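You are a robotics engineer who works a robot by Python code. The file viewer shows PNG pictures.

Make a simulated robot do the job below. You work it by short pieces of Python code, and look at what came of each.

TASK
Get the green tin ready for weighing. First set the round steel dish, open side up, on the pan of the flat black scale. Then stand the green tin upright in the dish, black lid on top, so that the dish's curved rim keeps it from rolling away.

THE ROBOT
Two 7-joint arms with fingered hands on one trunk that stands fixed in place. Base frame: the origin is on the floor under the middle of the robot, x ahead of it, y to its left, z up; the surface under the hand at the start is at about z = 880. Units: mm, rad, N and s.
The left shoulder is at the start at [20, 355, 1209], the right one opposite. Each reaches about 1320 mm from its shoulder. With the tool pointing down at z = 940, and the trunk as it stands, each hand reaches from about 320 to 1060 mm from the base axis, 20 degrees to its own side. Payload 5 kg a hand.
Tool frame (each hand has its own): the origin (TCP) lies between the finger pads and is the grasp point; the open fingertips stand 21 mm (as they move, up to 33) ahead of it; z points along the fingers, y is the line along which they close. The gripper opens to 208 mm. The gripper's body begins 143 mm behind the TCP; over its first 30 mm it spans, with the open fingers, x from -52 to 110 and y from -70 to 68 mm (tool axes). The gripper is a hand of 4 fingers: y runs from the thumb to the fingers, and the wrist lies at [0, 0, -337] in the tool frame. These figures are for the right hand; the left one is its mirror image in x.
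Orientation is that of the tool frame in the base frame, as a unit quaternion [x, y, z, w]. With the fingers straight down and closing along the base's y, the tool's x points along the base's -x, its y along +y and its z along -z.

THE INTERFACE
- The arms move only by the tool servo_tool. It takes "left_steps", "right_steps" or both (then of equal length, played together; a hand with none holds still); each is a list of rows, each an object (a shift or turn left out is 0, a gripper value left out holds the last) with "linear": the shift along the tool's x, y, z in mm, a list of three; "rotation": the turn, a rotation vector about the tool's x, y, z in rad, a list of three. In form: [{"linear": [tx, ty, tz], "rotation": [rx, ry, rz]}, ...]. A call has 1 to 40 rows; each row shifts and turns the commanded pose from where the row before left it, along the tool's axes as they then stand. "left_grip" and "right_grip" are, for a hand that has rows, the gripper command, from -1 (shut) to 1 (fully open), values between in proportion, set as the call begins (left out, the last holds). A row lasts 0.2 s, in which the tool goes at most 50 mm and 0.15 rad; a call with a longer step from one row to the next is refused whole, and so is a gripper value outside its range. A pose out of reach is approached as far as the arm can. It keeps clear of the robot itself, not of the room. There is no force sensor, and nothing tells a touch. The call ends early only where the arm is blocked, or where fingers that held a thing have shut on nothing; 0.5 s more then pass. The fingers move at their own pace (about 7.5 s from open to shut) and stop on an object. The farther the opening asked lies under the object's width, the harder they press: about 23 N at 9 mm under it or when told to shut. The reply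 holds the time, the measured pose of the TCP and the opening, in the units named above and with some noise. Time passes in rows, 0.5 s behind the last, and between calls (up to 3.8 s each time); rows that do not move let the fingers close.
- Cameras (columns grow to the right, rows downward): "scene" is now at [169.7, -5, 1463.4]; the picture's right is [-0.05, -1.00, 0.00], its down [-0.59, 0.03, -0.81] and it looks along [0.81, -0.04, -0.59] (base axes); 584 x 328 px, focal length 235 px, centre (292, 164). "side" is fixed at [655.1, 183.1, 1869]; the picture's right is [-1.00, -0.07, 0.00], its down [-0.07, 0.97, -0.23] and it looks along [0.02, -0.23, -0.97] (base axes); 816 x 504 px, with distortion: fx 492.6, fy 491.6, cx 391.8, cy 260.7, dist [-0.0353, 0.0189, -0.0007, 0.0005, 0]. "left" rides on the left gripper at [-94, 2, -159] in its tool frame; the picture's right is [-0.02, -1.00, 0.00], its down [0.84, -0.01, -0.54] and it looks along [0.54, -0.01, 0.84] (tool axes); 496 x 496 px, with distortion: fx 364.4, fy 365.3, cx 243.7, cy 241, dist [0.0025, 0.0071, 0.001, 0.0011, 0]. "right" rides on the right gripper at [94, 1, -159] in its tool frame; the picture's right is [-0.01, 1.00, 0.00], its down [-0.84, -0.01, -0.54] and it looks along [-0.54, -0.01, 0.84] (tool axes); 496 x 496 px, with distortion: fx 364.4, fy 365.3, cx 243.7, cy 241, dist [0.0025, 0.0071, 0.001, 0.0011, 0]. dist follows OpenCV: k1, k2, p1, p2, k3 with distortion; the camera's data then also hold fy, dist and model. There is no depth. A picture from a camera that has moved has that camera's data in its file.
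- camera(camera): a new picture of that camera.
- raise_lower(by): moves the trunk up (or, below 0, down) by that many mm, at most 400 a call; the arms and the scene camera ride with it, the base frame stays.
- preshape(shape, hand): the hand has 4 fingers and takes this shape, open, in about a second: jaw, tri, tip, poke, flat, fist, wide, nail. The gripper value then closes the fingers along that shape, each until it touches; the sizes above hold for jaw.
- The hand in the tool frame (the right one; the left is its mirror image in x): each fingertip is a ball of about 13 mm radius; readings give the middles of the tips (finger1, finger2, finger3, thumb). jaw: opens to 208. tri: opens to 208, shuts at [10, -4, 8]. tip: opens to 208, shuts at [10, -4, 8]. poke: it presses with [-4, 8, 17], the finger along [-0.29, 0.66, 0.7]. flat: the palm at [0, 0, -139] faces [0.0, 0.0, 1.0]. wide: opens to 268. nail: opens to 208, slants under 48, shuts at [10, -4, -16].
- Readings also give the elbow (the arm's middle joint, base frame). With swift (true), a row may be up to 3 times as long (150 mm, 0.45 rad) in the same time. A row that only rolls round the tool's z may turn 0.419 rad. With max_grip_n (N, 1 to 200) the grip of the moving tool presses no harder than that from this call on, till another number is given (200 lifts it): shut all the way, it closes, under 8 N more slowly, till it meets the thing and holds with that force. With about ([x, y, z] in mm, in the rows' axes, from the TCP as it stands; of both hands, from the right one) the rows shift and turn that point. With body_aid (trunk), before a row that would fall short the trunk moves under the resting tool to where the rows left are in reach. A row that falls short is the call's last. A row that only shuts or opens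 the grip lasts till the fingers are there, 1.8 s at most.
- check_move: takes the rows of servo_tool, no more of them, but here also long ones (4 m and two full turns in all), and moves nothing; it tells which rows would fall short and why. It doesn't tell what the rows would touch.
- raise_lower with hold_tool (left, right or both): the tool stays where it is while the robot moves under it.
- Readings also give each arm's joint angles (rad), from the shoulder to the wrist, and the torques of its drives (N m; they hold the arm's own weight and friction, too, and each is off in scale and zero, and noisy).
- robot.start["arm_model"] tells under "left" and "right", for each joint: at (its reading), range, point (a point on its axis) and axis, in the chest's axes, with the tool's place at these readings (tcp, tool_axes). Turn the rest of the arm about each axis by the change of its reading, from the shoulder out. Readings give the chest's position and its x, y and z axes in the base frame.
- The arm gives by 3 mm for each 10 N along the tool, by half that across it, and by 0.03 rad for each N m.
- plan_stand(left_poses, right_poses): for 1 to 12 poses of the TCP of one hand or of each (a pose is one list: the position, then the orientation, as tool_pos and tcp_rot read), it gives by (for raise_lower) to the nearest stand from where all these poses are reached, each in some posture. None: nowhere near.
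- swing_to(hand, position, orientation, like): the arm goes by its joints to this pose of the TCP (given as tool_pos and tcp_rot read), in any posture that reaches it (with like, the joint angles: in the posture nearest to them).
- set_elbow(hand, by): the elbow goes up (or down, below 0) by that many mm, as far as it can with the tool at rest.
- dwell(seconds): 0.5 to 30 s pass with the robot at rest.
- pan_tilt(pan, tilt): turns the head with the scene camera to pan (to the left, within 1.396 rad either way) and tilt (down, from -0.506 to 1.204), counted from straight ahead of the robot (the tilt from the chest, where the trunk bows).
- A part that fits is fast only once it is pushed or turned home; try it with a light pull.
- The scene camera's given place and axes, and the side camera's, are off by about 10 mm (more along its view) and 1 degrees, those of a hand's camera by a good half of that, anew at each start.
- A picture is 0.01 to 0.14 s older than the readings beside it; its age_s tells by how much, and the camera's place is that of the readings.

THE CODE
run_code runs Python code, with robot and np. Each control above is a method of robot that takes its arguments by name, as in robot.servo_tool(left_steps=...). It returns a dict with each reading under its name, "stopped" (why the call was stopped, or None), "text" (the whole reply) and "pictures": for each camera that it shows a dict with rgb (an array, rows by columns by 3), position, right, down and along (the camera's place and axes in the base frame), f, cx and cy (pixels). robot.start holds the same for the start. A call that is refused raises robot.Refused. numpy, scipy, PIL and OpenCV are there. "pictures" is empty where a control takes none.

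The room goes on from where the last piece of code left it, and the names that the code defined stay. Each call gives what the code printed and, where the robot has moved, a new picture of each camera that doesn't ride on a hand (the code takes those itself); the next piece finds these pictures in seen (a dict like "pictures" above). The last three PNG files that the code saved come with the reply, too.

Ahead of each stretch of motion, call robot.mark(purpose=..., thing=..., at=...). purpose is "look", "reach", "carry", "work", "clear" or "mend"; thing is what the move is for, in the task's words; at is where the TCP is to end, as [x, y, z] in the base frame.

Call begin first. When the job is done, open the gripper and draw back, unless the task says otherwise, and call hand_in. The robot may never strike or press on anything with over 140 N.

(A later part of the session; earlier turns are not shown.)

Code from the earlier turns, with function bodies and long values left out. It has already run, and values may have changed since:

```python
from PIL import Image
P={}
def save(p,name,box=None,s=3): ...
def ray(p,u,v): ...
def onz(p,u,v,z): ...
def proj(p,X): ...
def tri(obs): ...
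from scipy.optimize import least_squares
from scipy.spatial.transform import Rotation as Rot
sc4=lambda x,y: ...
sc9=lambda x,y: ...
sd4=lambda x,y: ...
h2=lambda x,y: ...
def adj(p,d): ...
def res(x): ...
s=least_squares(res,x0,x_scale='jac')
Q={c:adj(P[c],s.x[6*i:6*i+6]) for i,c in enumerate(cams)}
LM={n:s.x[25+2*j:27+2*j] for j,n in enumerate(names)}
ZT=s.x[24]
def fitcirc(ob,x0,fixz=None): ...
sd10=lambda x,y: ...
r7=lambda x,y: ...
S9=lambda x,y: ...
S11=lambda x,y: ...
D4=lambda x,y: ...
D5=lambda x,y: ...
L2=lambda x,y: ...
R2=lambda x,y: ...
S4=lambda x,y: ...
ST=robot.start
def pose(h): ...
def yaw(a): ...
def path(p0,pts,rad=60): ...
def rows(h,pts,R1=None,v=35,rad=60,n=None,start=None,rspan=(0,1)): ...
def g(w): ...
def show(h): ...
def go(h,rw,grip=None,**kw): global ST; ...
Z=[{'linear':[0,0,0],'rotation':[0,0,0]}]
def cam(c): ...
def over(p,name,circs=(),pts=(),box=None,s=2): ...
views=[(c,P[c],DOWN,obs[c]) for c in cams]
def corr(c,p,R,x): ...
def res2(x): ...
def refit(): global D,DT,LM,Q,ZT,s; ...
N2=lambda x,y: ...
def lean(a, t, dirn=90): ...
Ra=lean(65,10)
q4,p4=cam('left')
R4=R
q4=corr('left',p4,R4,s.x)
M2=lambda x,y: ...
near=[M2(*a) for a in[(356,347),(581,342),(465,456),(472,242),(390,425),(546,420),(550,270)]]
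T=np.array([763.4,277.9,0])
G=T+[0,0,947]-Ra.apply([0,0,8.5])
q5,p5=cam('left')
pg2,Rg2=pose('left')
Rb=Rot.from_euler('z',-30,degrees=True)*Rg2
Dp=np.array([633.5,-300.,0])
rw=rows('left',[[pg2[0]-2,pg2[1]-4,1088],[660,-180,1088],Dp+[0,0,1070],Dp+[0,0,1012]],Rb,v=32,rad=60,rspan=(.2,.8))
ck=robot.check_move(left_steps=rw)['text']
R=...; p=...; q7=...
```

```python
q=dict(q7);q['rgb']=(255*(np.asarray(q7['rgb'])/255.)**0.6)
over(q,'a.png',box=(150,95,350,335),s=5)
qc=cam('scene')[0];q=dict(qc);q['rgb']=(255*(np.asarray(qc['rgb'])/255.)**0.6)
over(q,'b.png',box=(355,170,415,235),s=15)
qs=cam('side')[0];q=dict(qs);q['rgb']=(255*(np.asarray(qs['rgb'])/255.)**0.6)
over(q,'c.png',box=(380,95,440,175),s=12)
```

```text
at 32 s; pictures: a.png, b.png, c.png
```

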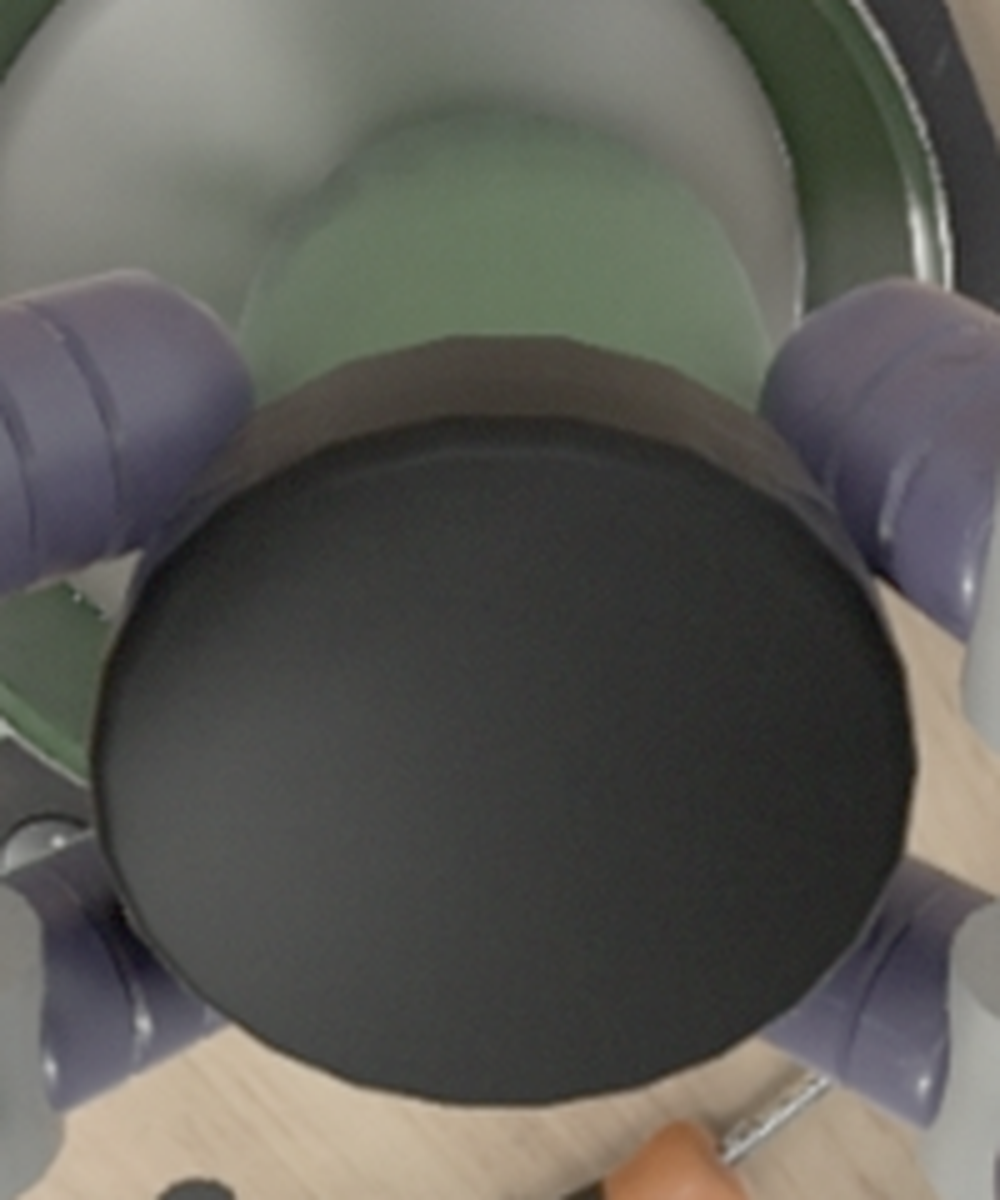

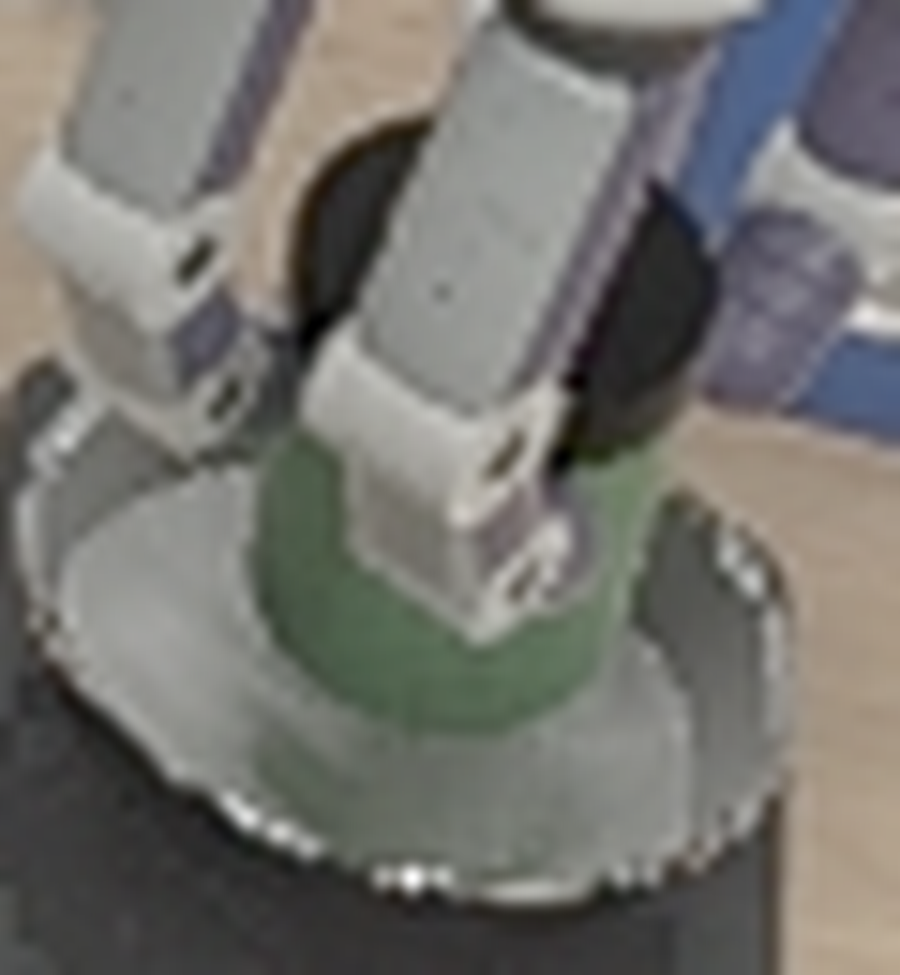

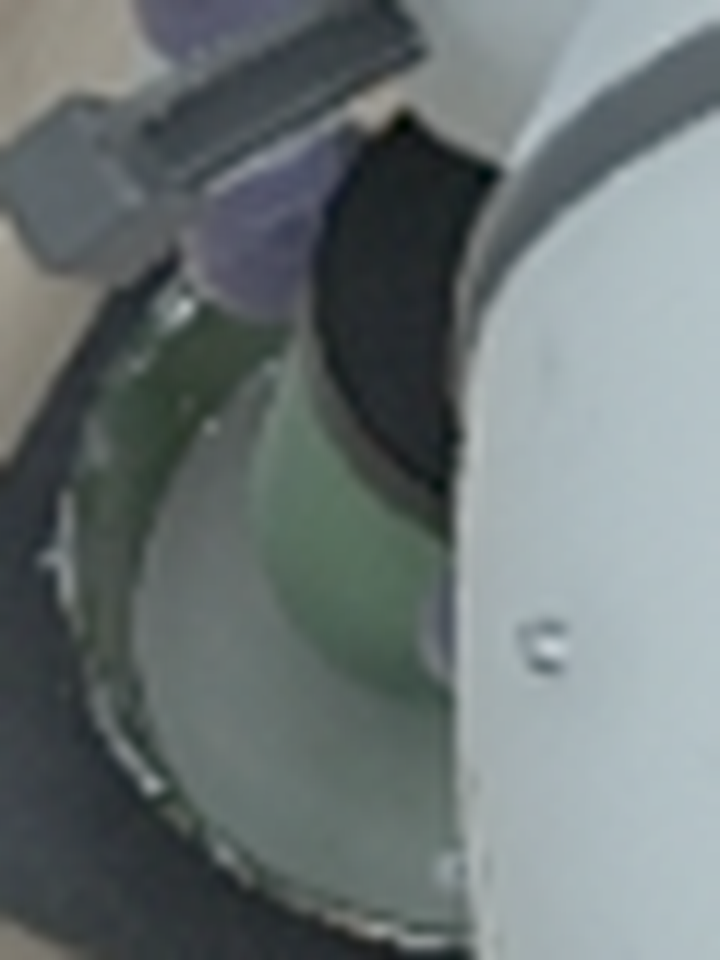

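```python
A5=lambda x,y:(q7,150+x/5,95+y/5);B15=lambda x,y:(qc,355+x/15,170+y/15);C12=lambda x,y:(qs,380+x/12,95+y/12)
to=[A5(*a) for a in[(100,780),(917,770),(510,1107),(500,415),(250,490),(760,485),(230,1020),(790,1000),(150,585),(870,590)]]+[B15(*a) for a in[(420,115),(320,175),(718,280),(670,195)]]+[C12(*a) for a in[(315,270),(360,420),(430,490)]]
bo=[A5(*a) for a in[(490,115),(640,150),(720,225),(345,170),(270,260)]]+[B15(*a) for a in[(255,580),(330,690),(470,738),(580,695)]]+[C12(*a) for a in[(250,500),(300,640),(400,695)]]
def cres(ob,c,n,r):
    o_=[]
    for p_,u,v in ob:
        o,d=ray(p_,u,v);X=o+d*((c-o)@n)/(d@n);o_.append((np.linalg.norm(X-c)-r)*(1 if p_['rgb'].shape[0]==496 else .4))
    return o_
def f(x):
    n=np.array([x[3],x[4],1]);n/=np.linalg.norm(n)
    return cres(to,x[:3],n,37.1)+cres(bo,x[:3]-102.5*n,n,35.3)
ft=least_squares(f,[633,-300,1045,0,0]);n=np.r_[ft.x[3:],1];n/=np.linalg.norm(n)
p,R=pose('left');tb=ft.x[:3]-102.5*n
print(ft.x.round(3),ft.fun.round(1),'tilt',np.degrees(np.arccos(n[2])),'bottom',tb,'tool',R.inv().apply(n),R.inv().apply(tb-p))
nt=R.inv().apply(n);bt=R.inv().apply(tb-p)
ax=np.cross(n,[0,0,1]);ang=np.arcsin(np.linalg.norm(ax));ax/=np.linalg.norm(ax)
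def target(rem,off,zf=915):
    R1=Rot.from_rotvec(ax*(ang-np.radians(rem)))*R
    b=np.array([634-off*.5,-300+off*.866,zf+35*np.sin(np.radians(rem))])
    return b-R1.apply(bt),R1
for off in(0,8,14):
  for rem in(0,2,3,4,5,6):
    p1_,R1=target(rem,off)
    print(off,rem,p1_.round(),robot.check_move(left_steps=rows('left',[p1_],R1,n=8))['text'].split('\n')[0][:130])
```

```text
[ 631.813 -295.241 1036.819   -0.107    0.154] [-0.4  0.4  1.2  0.3  0.2  0.6  0.9 -0.1  0.2  0.7 -0.7 -0.6 -0.4 -1.4
 -0.8 -0.4  0.2  0.2  0.5  0.6 -0.2 -0.1  0.2  0.5  1.   0.  -0.3  0.6
  0.4] tilt 10.640184138421262 bottom [ 642.61954754 -310.77737179  936.08169352] tool [-0.00085649  0.00708574 -0.99997453] [-2.48556632  0.34854886 81.04703072]
0 0 [ 632. -302.  996.] left hand would fall short: row 5, 6 (row 5: the arm would meet the robot's body; short by 4.0 mm and 0.035 rad; no clear posture 
0 2 [ 631. -300.  997.] left hand would fall short: row 5, 6 (row 5: the arm would meet the robot's body; short by 4.0 mm and 0.017 rad; no clear posture 
0 3 [ 630. -299.  998.] left hand would fall short: row 6 (row 6: the arm would meet the robot's body; short by 3.0 mm and 0.017 rad; no clear posture rea
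0 4 [ 629. -298.  998.] every row is in reach
0 5 [ 628. -296.  999.] every row is in reach
0 6 [ 628. -295.  999.] every row is in reach
8 0 [ 628. -295.  996.] left hand would fall short: row 5, 6 (row 5: the arm would meet the robot's body; short by 4.0 mm and 0.035 rad; no clear posture 
8 2 [ 627. -293.  997.] left hand would fall short: row 6 (row 6: the arm would meet the robot's body; short by 4.0 mm and 0.017 rad; no clear posture rea
8 3 [ 626. -292.  998.] every row is in reach
8 4 [ 625. -291.  998.] every row is in reach
8 5 [ 624. -289.  999.] every row is in reach
8 6 [ 624. -288.  999.] every row is in reach
14 0 [ 625. -290.  996.] left hand would fall short: row 5, 6 (row 5: the arm would meet the robot's body; short by 5.0 mm and 0.035 rad; no clear posture 
14 2 [ 624. -288.  997.] left hand would fall short: row 6 (row 6: the arm would meet the robot's body; short by 3.0 mm and 0.017 rad; no clear posture rea
14 3 [ 623. -287.  998.] every row is in reach
14 4 [ 622. -285.  998.] every row is in reach
14 5 [ 621. -284.  999.] every row is in reach
14 6 [ 621. -283.  999.] every row is in reach
at 32 s; pictures: scene, side
```

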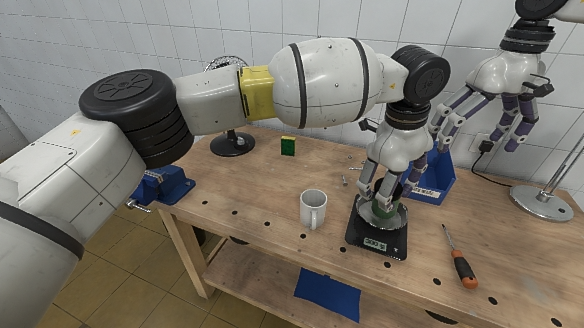

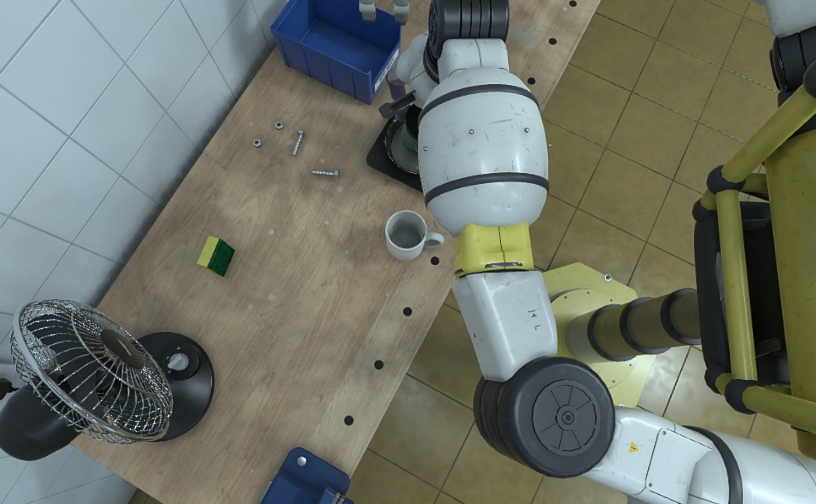

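```python
p1_,R1=target(3.8,5)
rw=rows('left',[p1_],R1,n=8)
ck=robot.check_move(left_steps=rw)['text'];print(p1_,ck)
if ck.startswith('every'):
    robot.mark(purpose='carry',thing='green tin',at=p1_.round().tolist())
    go('left',rw)
    q8,p8=cam('left');p,R8=pose('left');print(p+R8.apply(bt),R8.apply(nt))
    over(q8,'a.png',[(634,-300,946,75)])
    over(cam('scene')[0],'b.png',box=(335,160,435,265),s=9)
```

```text
[ 626.86590426 -293.47886881  998.243284  ] every row is in reach
left fingertips at the last pose, as now bent (base frame): [[630.0, -247.0, 987.0], [586.0, -284.0, 989.0], [622.0, -335.0, 991.0], [673.0, -306.0, 991.0]]
stopped None t 33.7
  left tool_pos [627.2, -292.4, 1000.6]
  left tcp_rot [-0.3, 0.953, -0.039, 0.011]
  left grip_width 46.4
  left fingertips [[-29.0, 36.2, 8.6], [28.9, 31.1, 9.1], [29.2, -31.9, 8.0], [-29.6, -36.9, 8.1]]
  left joint angles [1.765, -0.271, -1.543, 1.11, -1.426, 1.559, 0.426]
  left joint torques [65.16, 11.2, 19.68, -7.16, -0.44, -1.33, -0.99]
  left elbow [490.9, 184.6, 1301.6]
[ 632.63473368 -296.18212583  919.78490297] [-0.04771554  0.07402148  0.99611448]
at 34 s; pictures: scene, side, a.png, b.png
```

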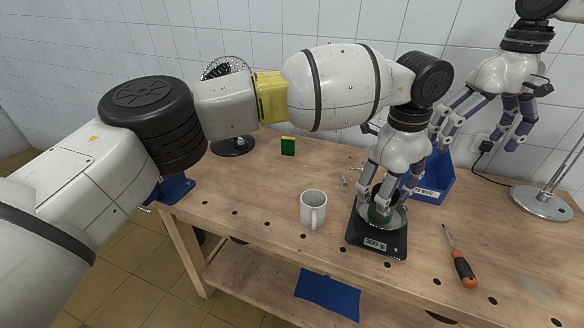

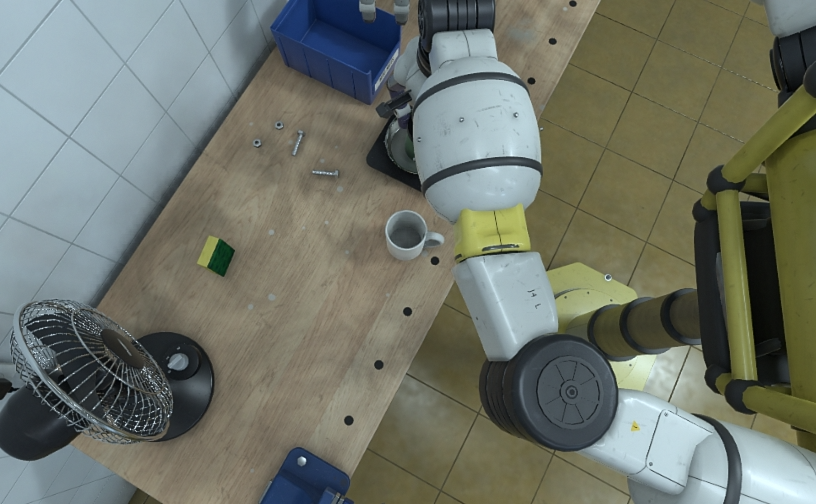

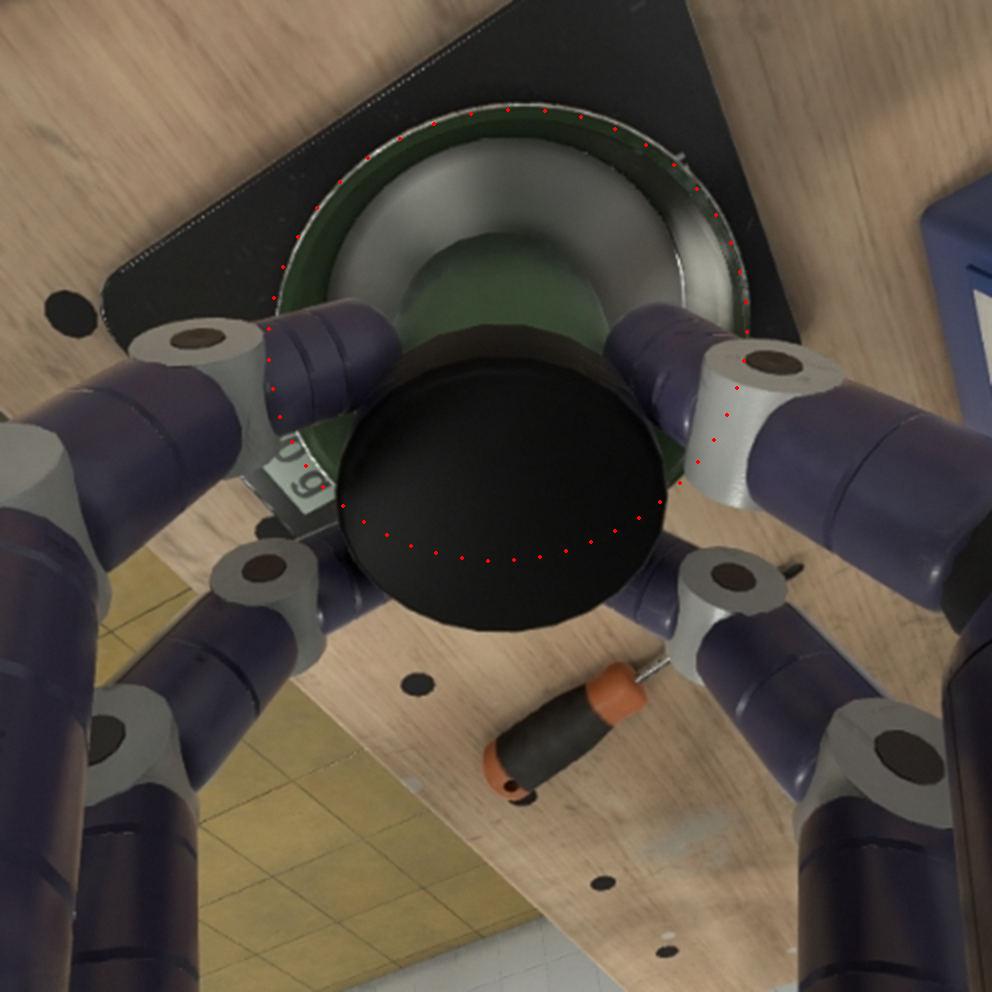

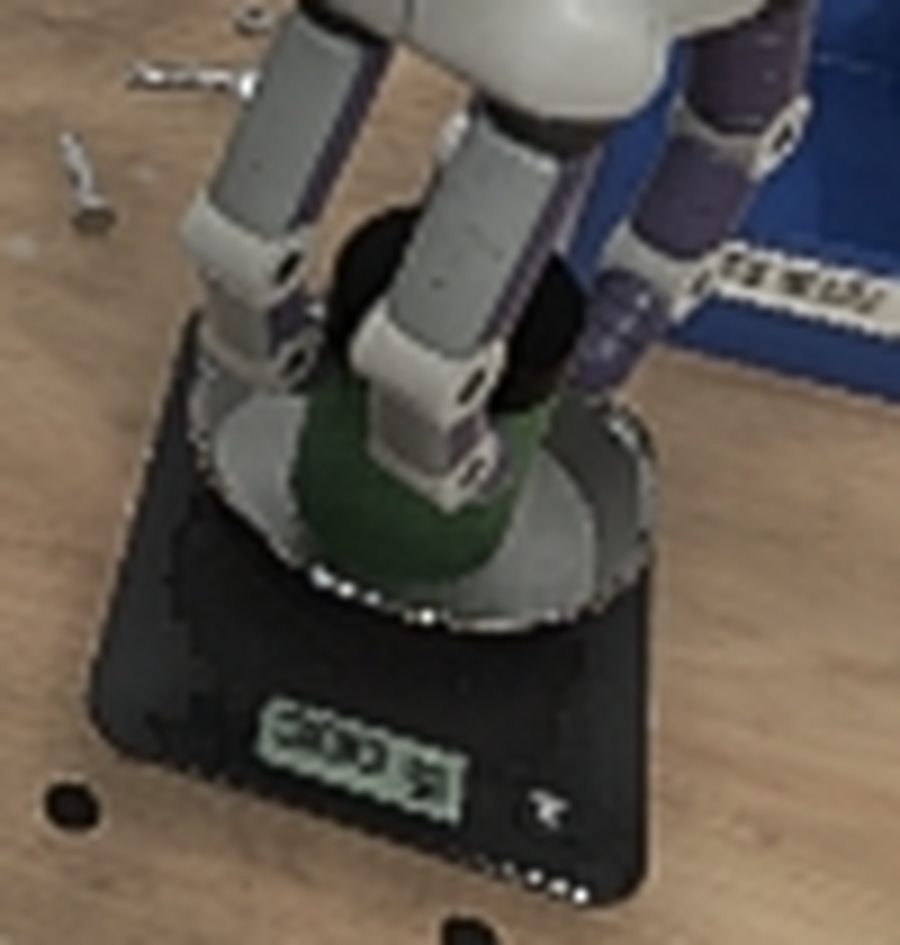

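```python
p,R=pose('left')
robot.mark(purpose='carry',thing='green tin',at=(p-[0,0,3.5]).round().tolist())
go('left',rows('left',[p-[0,0,3.5]],None,n=2))
q8,p8=cam('left');p,R8=pose('left');print(p+R8.apply(bt),R8.apply(nt))
over(q8,'a.png')
over(cam('scene')[0],'b.png',box=(335,160,435,265),s=9)
```

```text
stopped None t 34.6
  left tool_pos [628.4, -294.9, 999.6]
  left tcp_rot [-0.3, 0.953, -0.038, 0.011]
  left grip_width 46.4
  left fingertips [[-29.0, 36.2, 8.6], [28.9, 31.1, 9.1], [29.2, -31.9, 8.0], [-29.6, -36.9, 8.1]]
  left joint angles [1.744, -0.272, -1.52, 1.108, -1.456, 1.576, 0.428]
  left joint torques [61.67, 10.1, 17.86, -5.27, -0.06, -1.61, -0.56]
  left elbow [492.0, 179.1, 1294.0]
[ 633.78631394 -298.52793441  918.77459293] [-0.04711931  0.07212132  0.99628223]
at 35 s; pictures: scene, side, a.png, b.png
```

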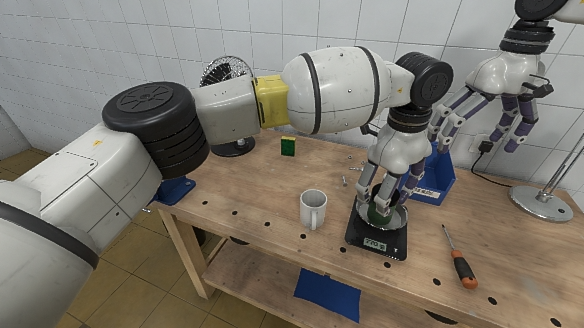

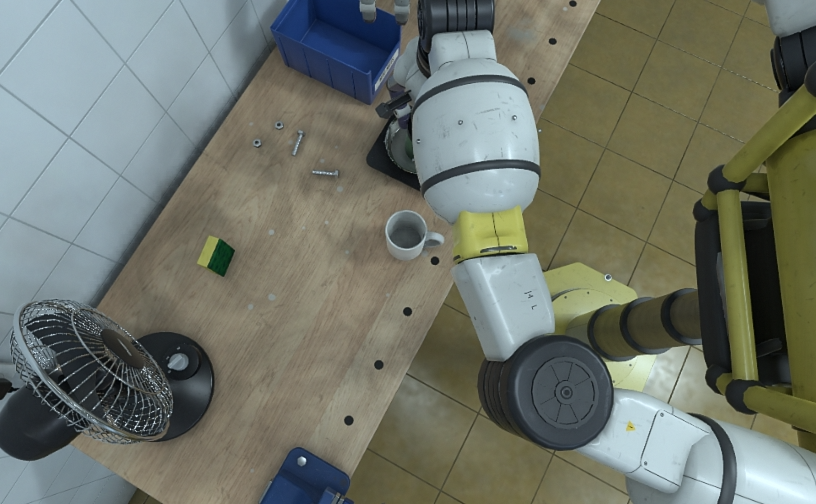

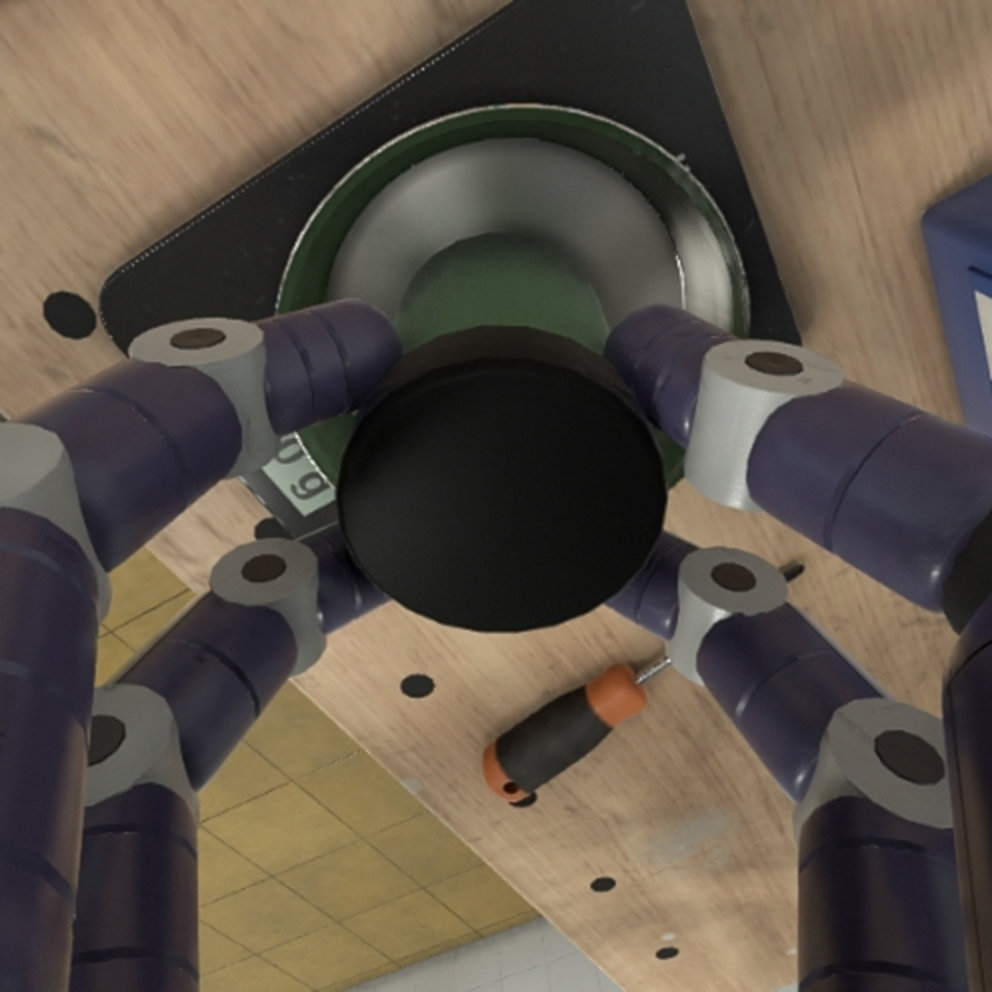

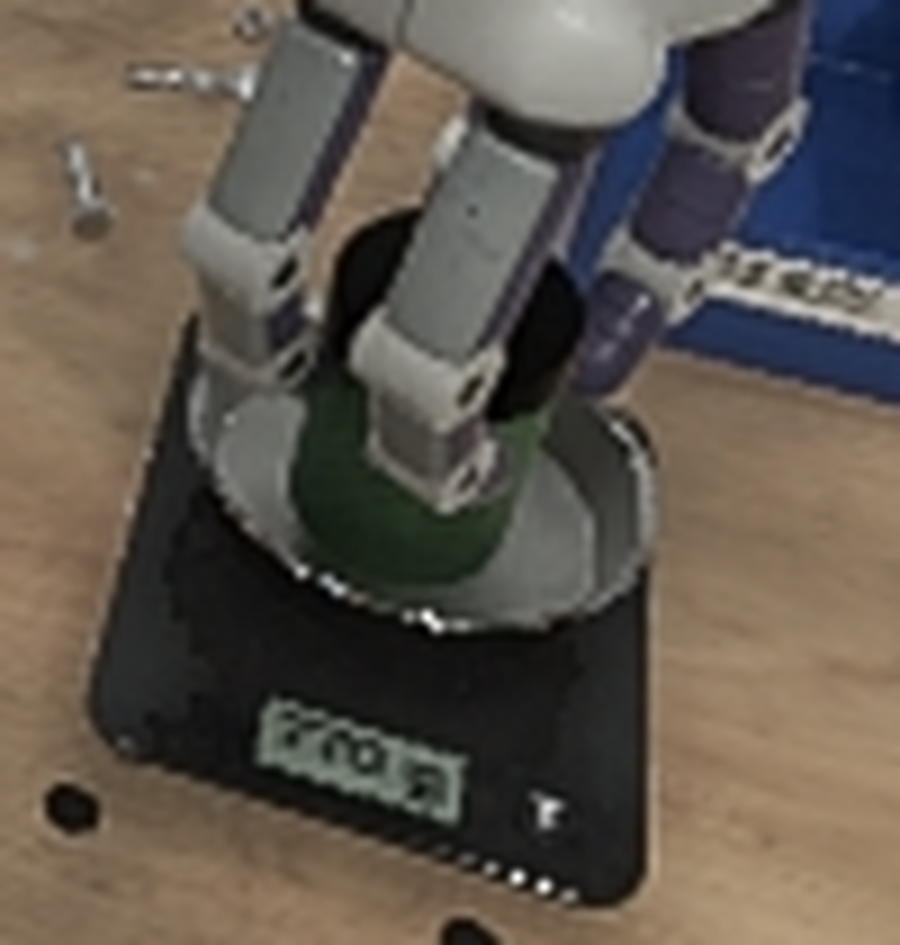

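```python
robot.mark(purpose='clear',thing='green tin',at=[630,-40,1140])
go('left',Z,grip=g(96))
p,R=pose('left')
rw=rows('left',[[p[0]-3,p[1]+5,1120],[630,-40,1140]],lean(35,10),v=32,rad=50,rspan=(0,.3))
print(robot.check_move(left_steps=rw)['text'])
q9,p9=cam('left')
over(q9,'a.png',[(634,-300,1018,37)])
over(cam('scene')[0],'b.png',box=(335,160,435,265),s=9)
```

```text
stopped None t 35.9
  left tool_pos [627.2, -295.9, 997.8]
  left tcp_rot [-0.3, 0.953, -0.039, 0.011]
  left grip_width 96.3
  left fingertips [[-29.0, 61.2, 7.8], [28.5, 61.3, 8.1], [29.0, -61.4, 8.9], [-29.2, -61.6, 9.3]]
  left joint angles [1.742, -0.271, -1.522, 1.114, -1.457, 1.573, 0.431]
  left joint torques [61.2, 10.81, 18.71, -7.64, -0.43, -1.52, -0.82]
  left elbow [496.2, 184.9, 1292.3]
every row is in reach
left fingertips at the last pose, as now bent (base frame): [[621.0, 27.0, 1122.0], [573.0, -6.0, 1122.0], [642.0, -105.0, 1142.0], [690.0, -72.0, 1142.0]]
at 36 s; pictures: scene, side, a.png, b.png
```

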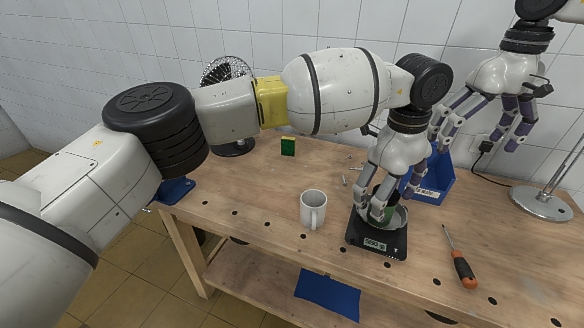

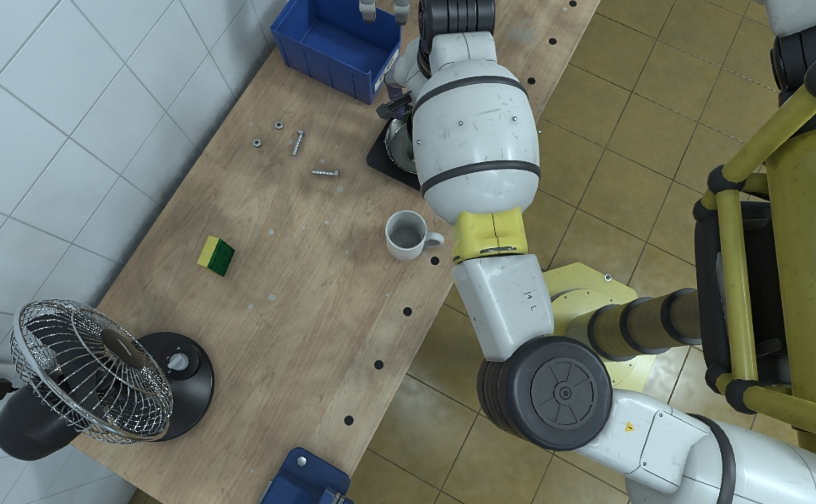

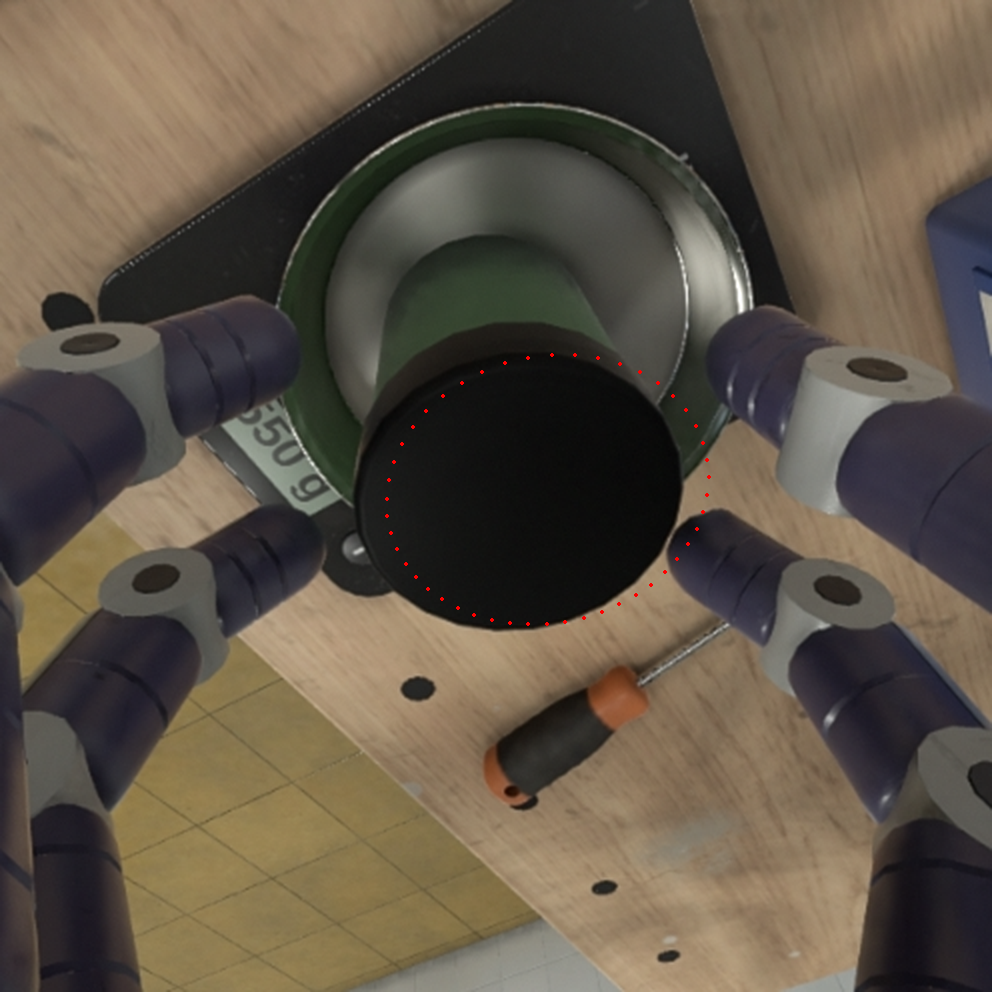

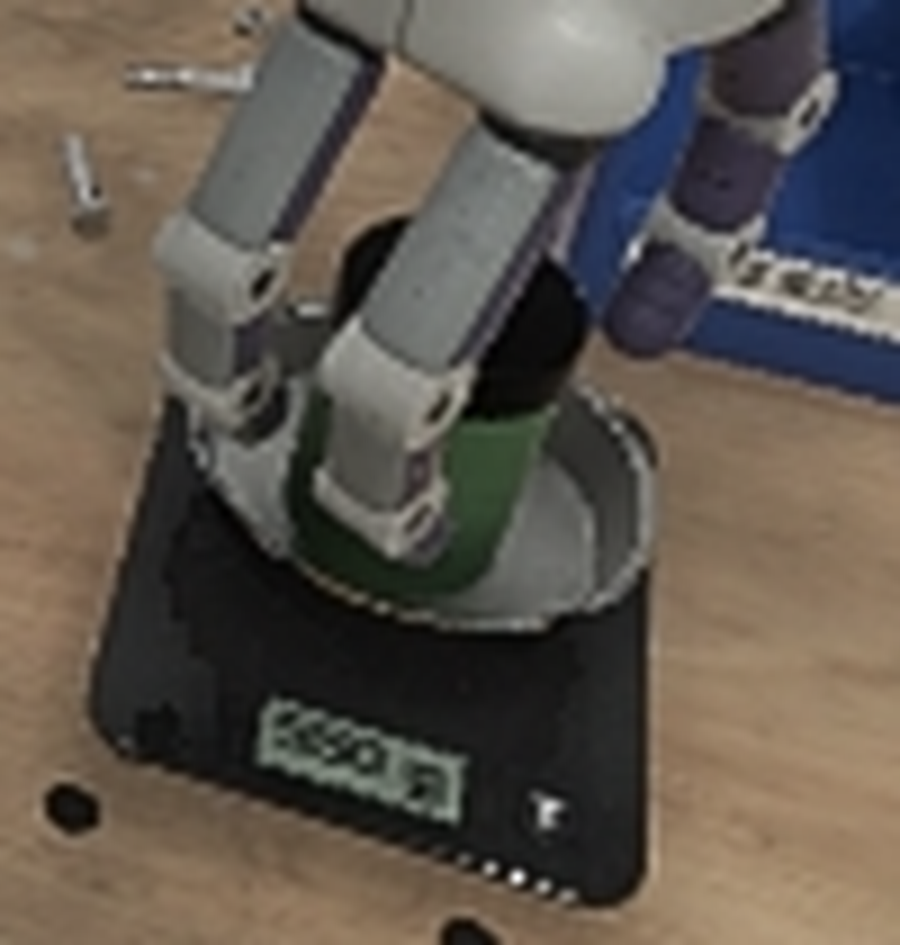

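```python
rw=rows('left',[[p[0],p[1]+1,1068],[620,0,1130]],lean(35,10),v=30,rad=28,rspan=(0,.2))
ck=robot.check_move(left_steps=rw)['text'];print(ck)
if ck.startswith('every'):
    robot.mark(purpose='clear',thing='green tin',at=[620,0,1130])
    go('left',rw,grip=g(160))
qc=cam('scene')[0];qs=cam('side')[0]
over(qc,'a.png',[(630,-294,1018,37)],box=(325,160,435,270),s=9)
over(qs,'b.png',[(630,-294,1018,37)],box=(350,80,500,220),s=7)
Image.fromarray(np.vstack([np.asarray(P['scene']['rgb']),np.asarray(qc['rgb'])]).astype(np.uint8)).resize((1168,1312),Image.LANCZOS).save('c.png')
```

```text
every row is in reach
left fingertips at the last pose, as now bent (base frame): [[610.0, 67.0, 1112.0], [563.0, 33.0, 1112.0], [632.0, -65.0, 1132.0], [679.0, -32.0, 1132.0]]
stopped None t 39.4
  left tool_pos [620.8, 1.0, 1129.8]
  left tcp_rot [-0.298, 0.95, -0.085, 0.027]
  left grip_width 158.0
  left fingertips [[-28.8, 91.4, 7.4], [28.8, 91.9, 7.4], [28.5, -94.0, 9.5], [-28.8, -92.9, 8.9]]
  left joint angles [1.826, 0.351, -1.368, 1.735, -1.361, 1.651, 0.469]
  left joint torques [62.19, 5.17, 20.73, -7.72, -0.58, -1.84, -0.82]
  left elbow [494.2, 495.4, 1340.8]
at 39 s; pictures: scene, side, a.png, b.png, c.png
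```

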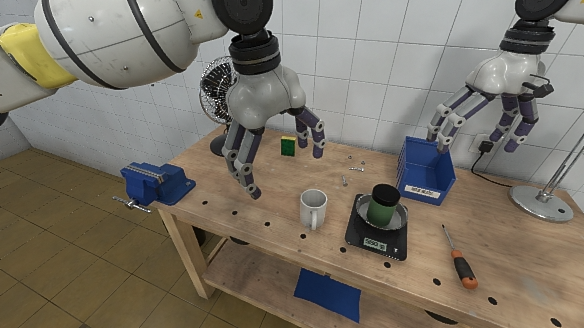

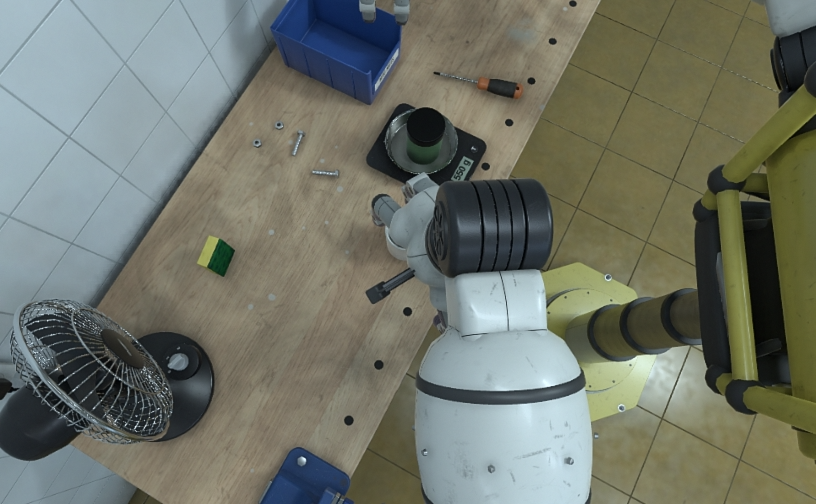

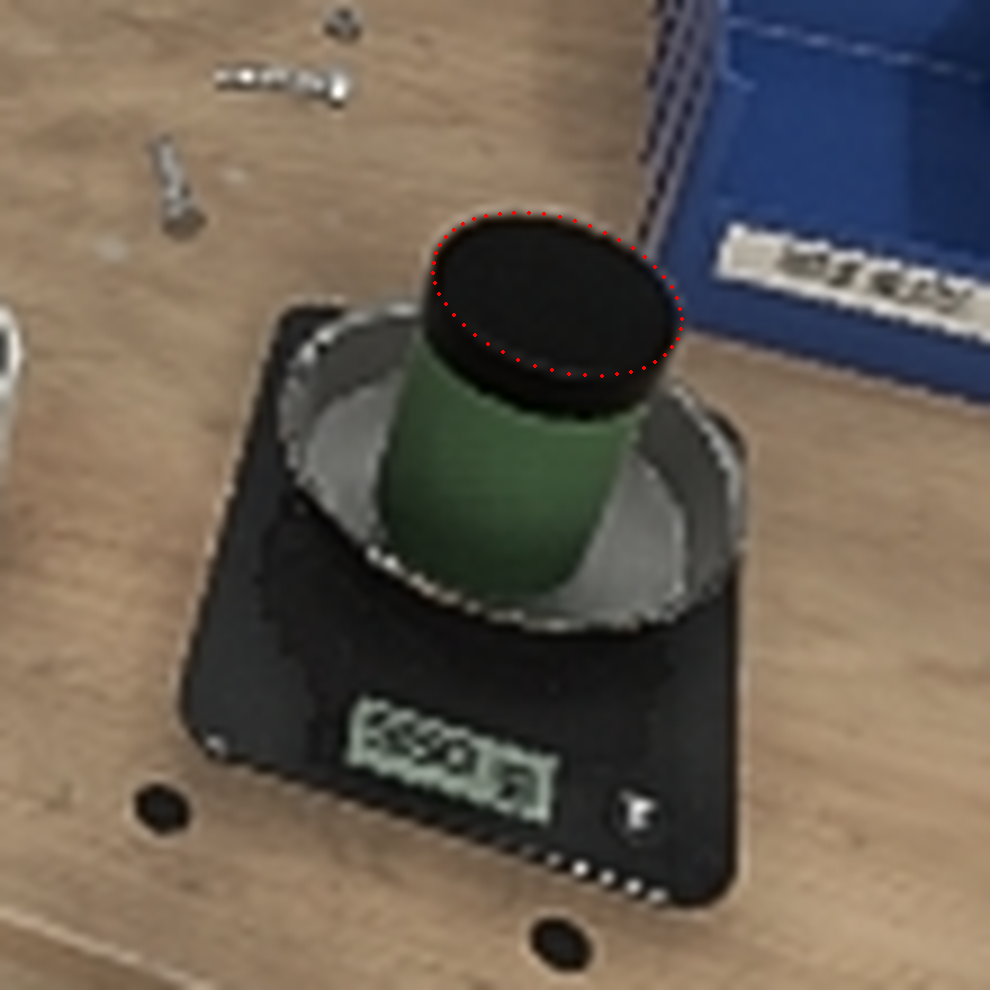

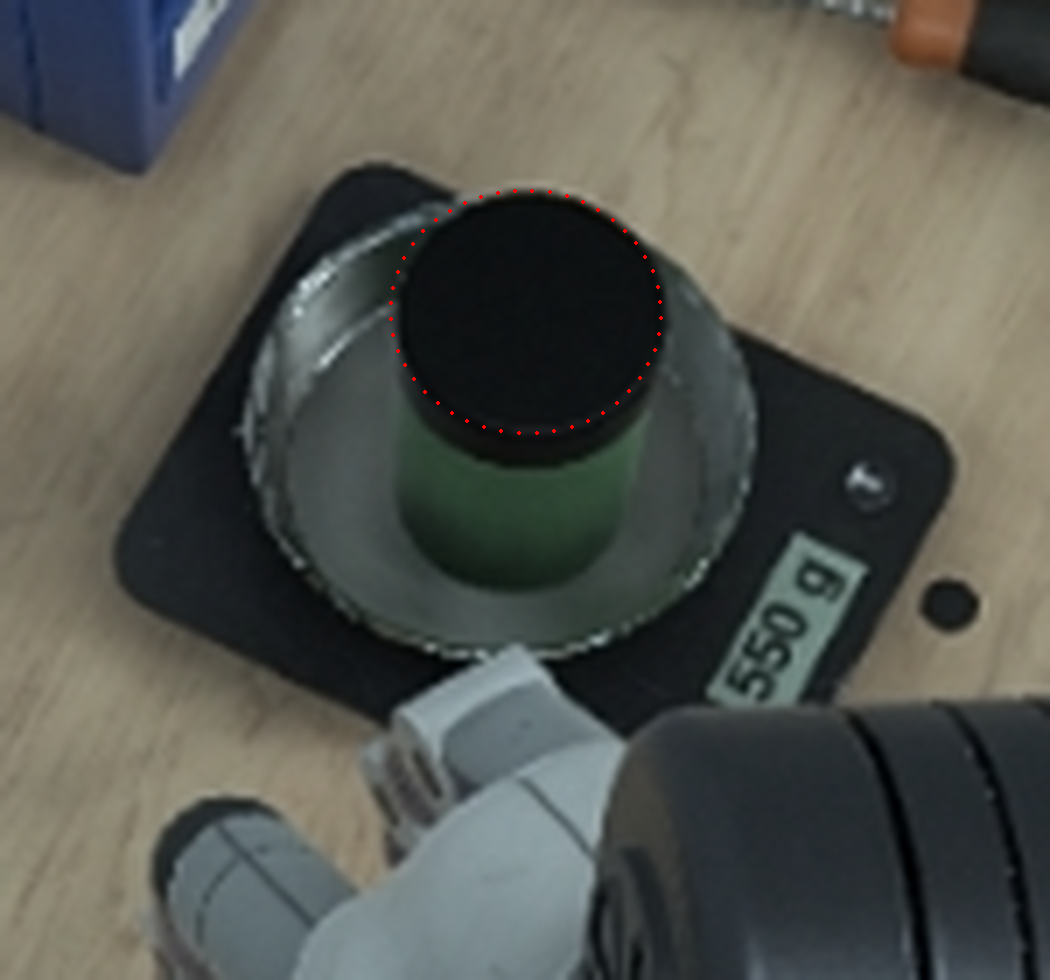

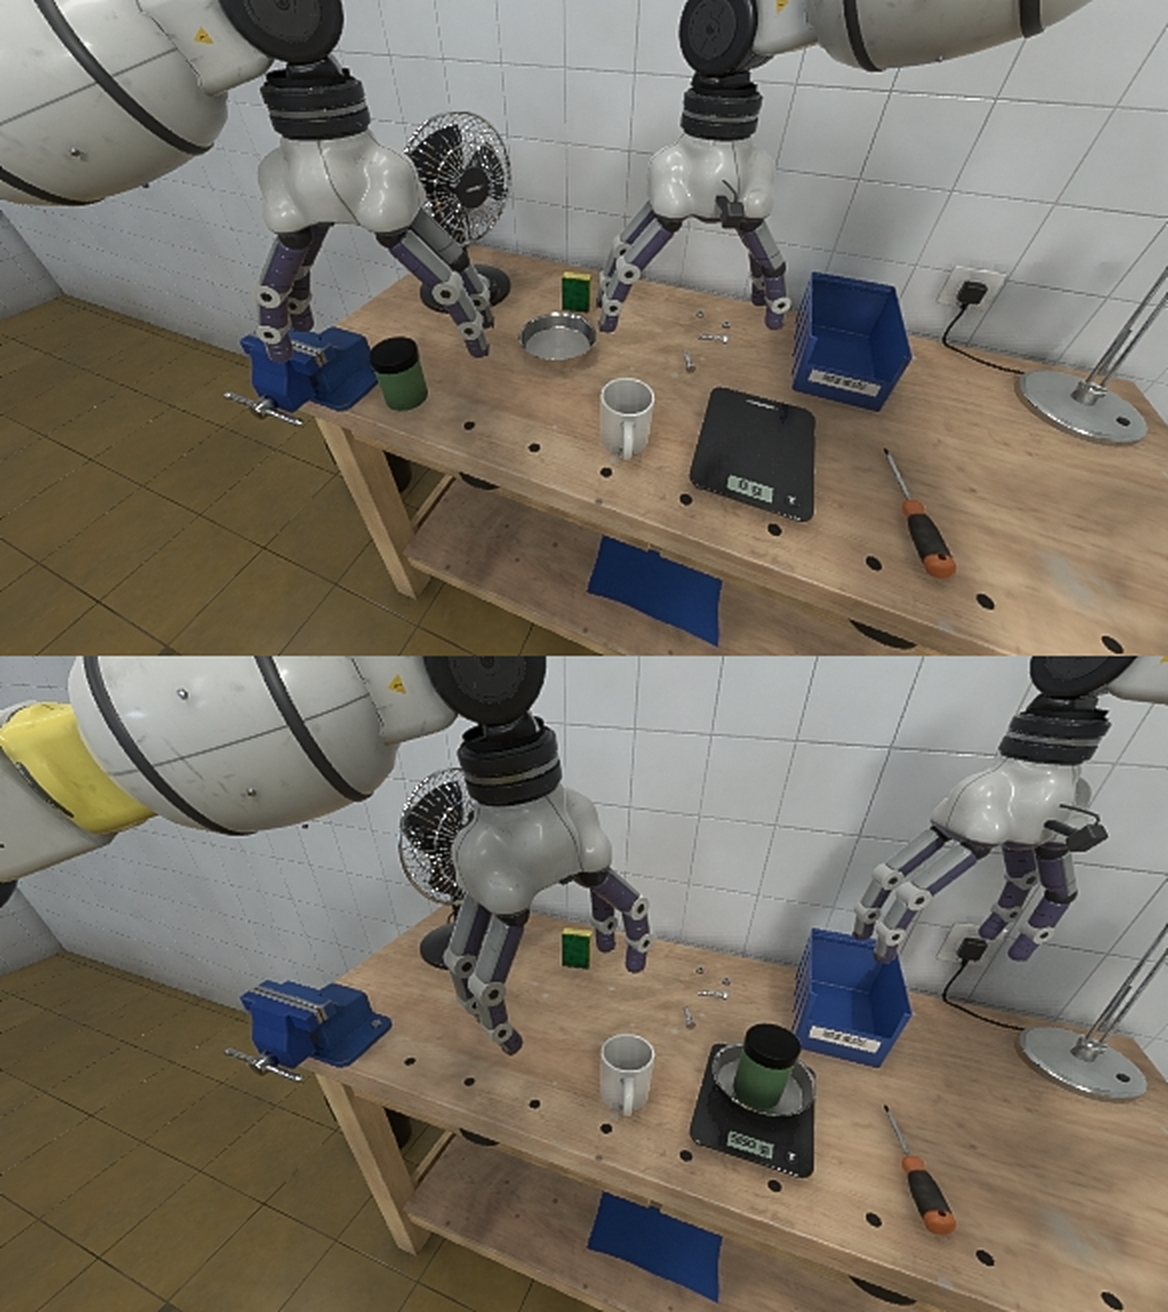

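Request:
hand_in()

```text
Handed in.
```

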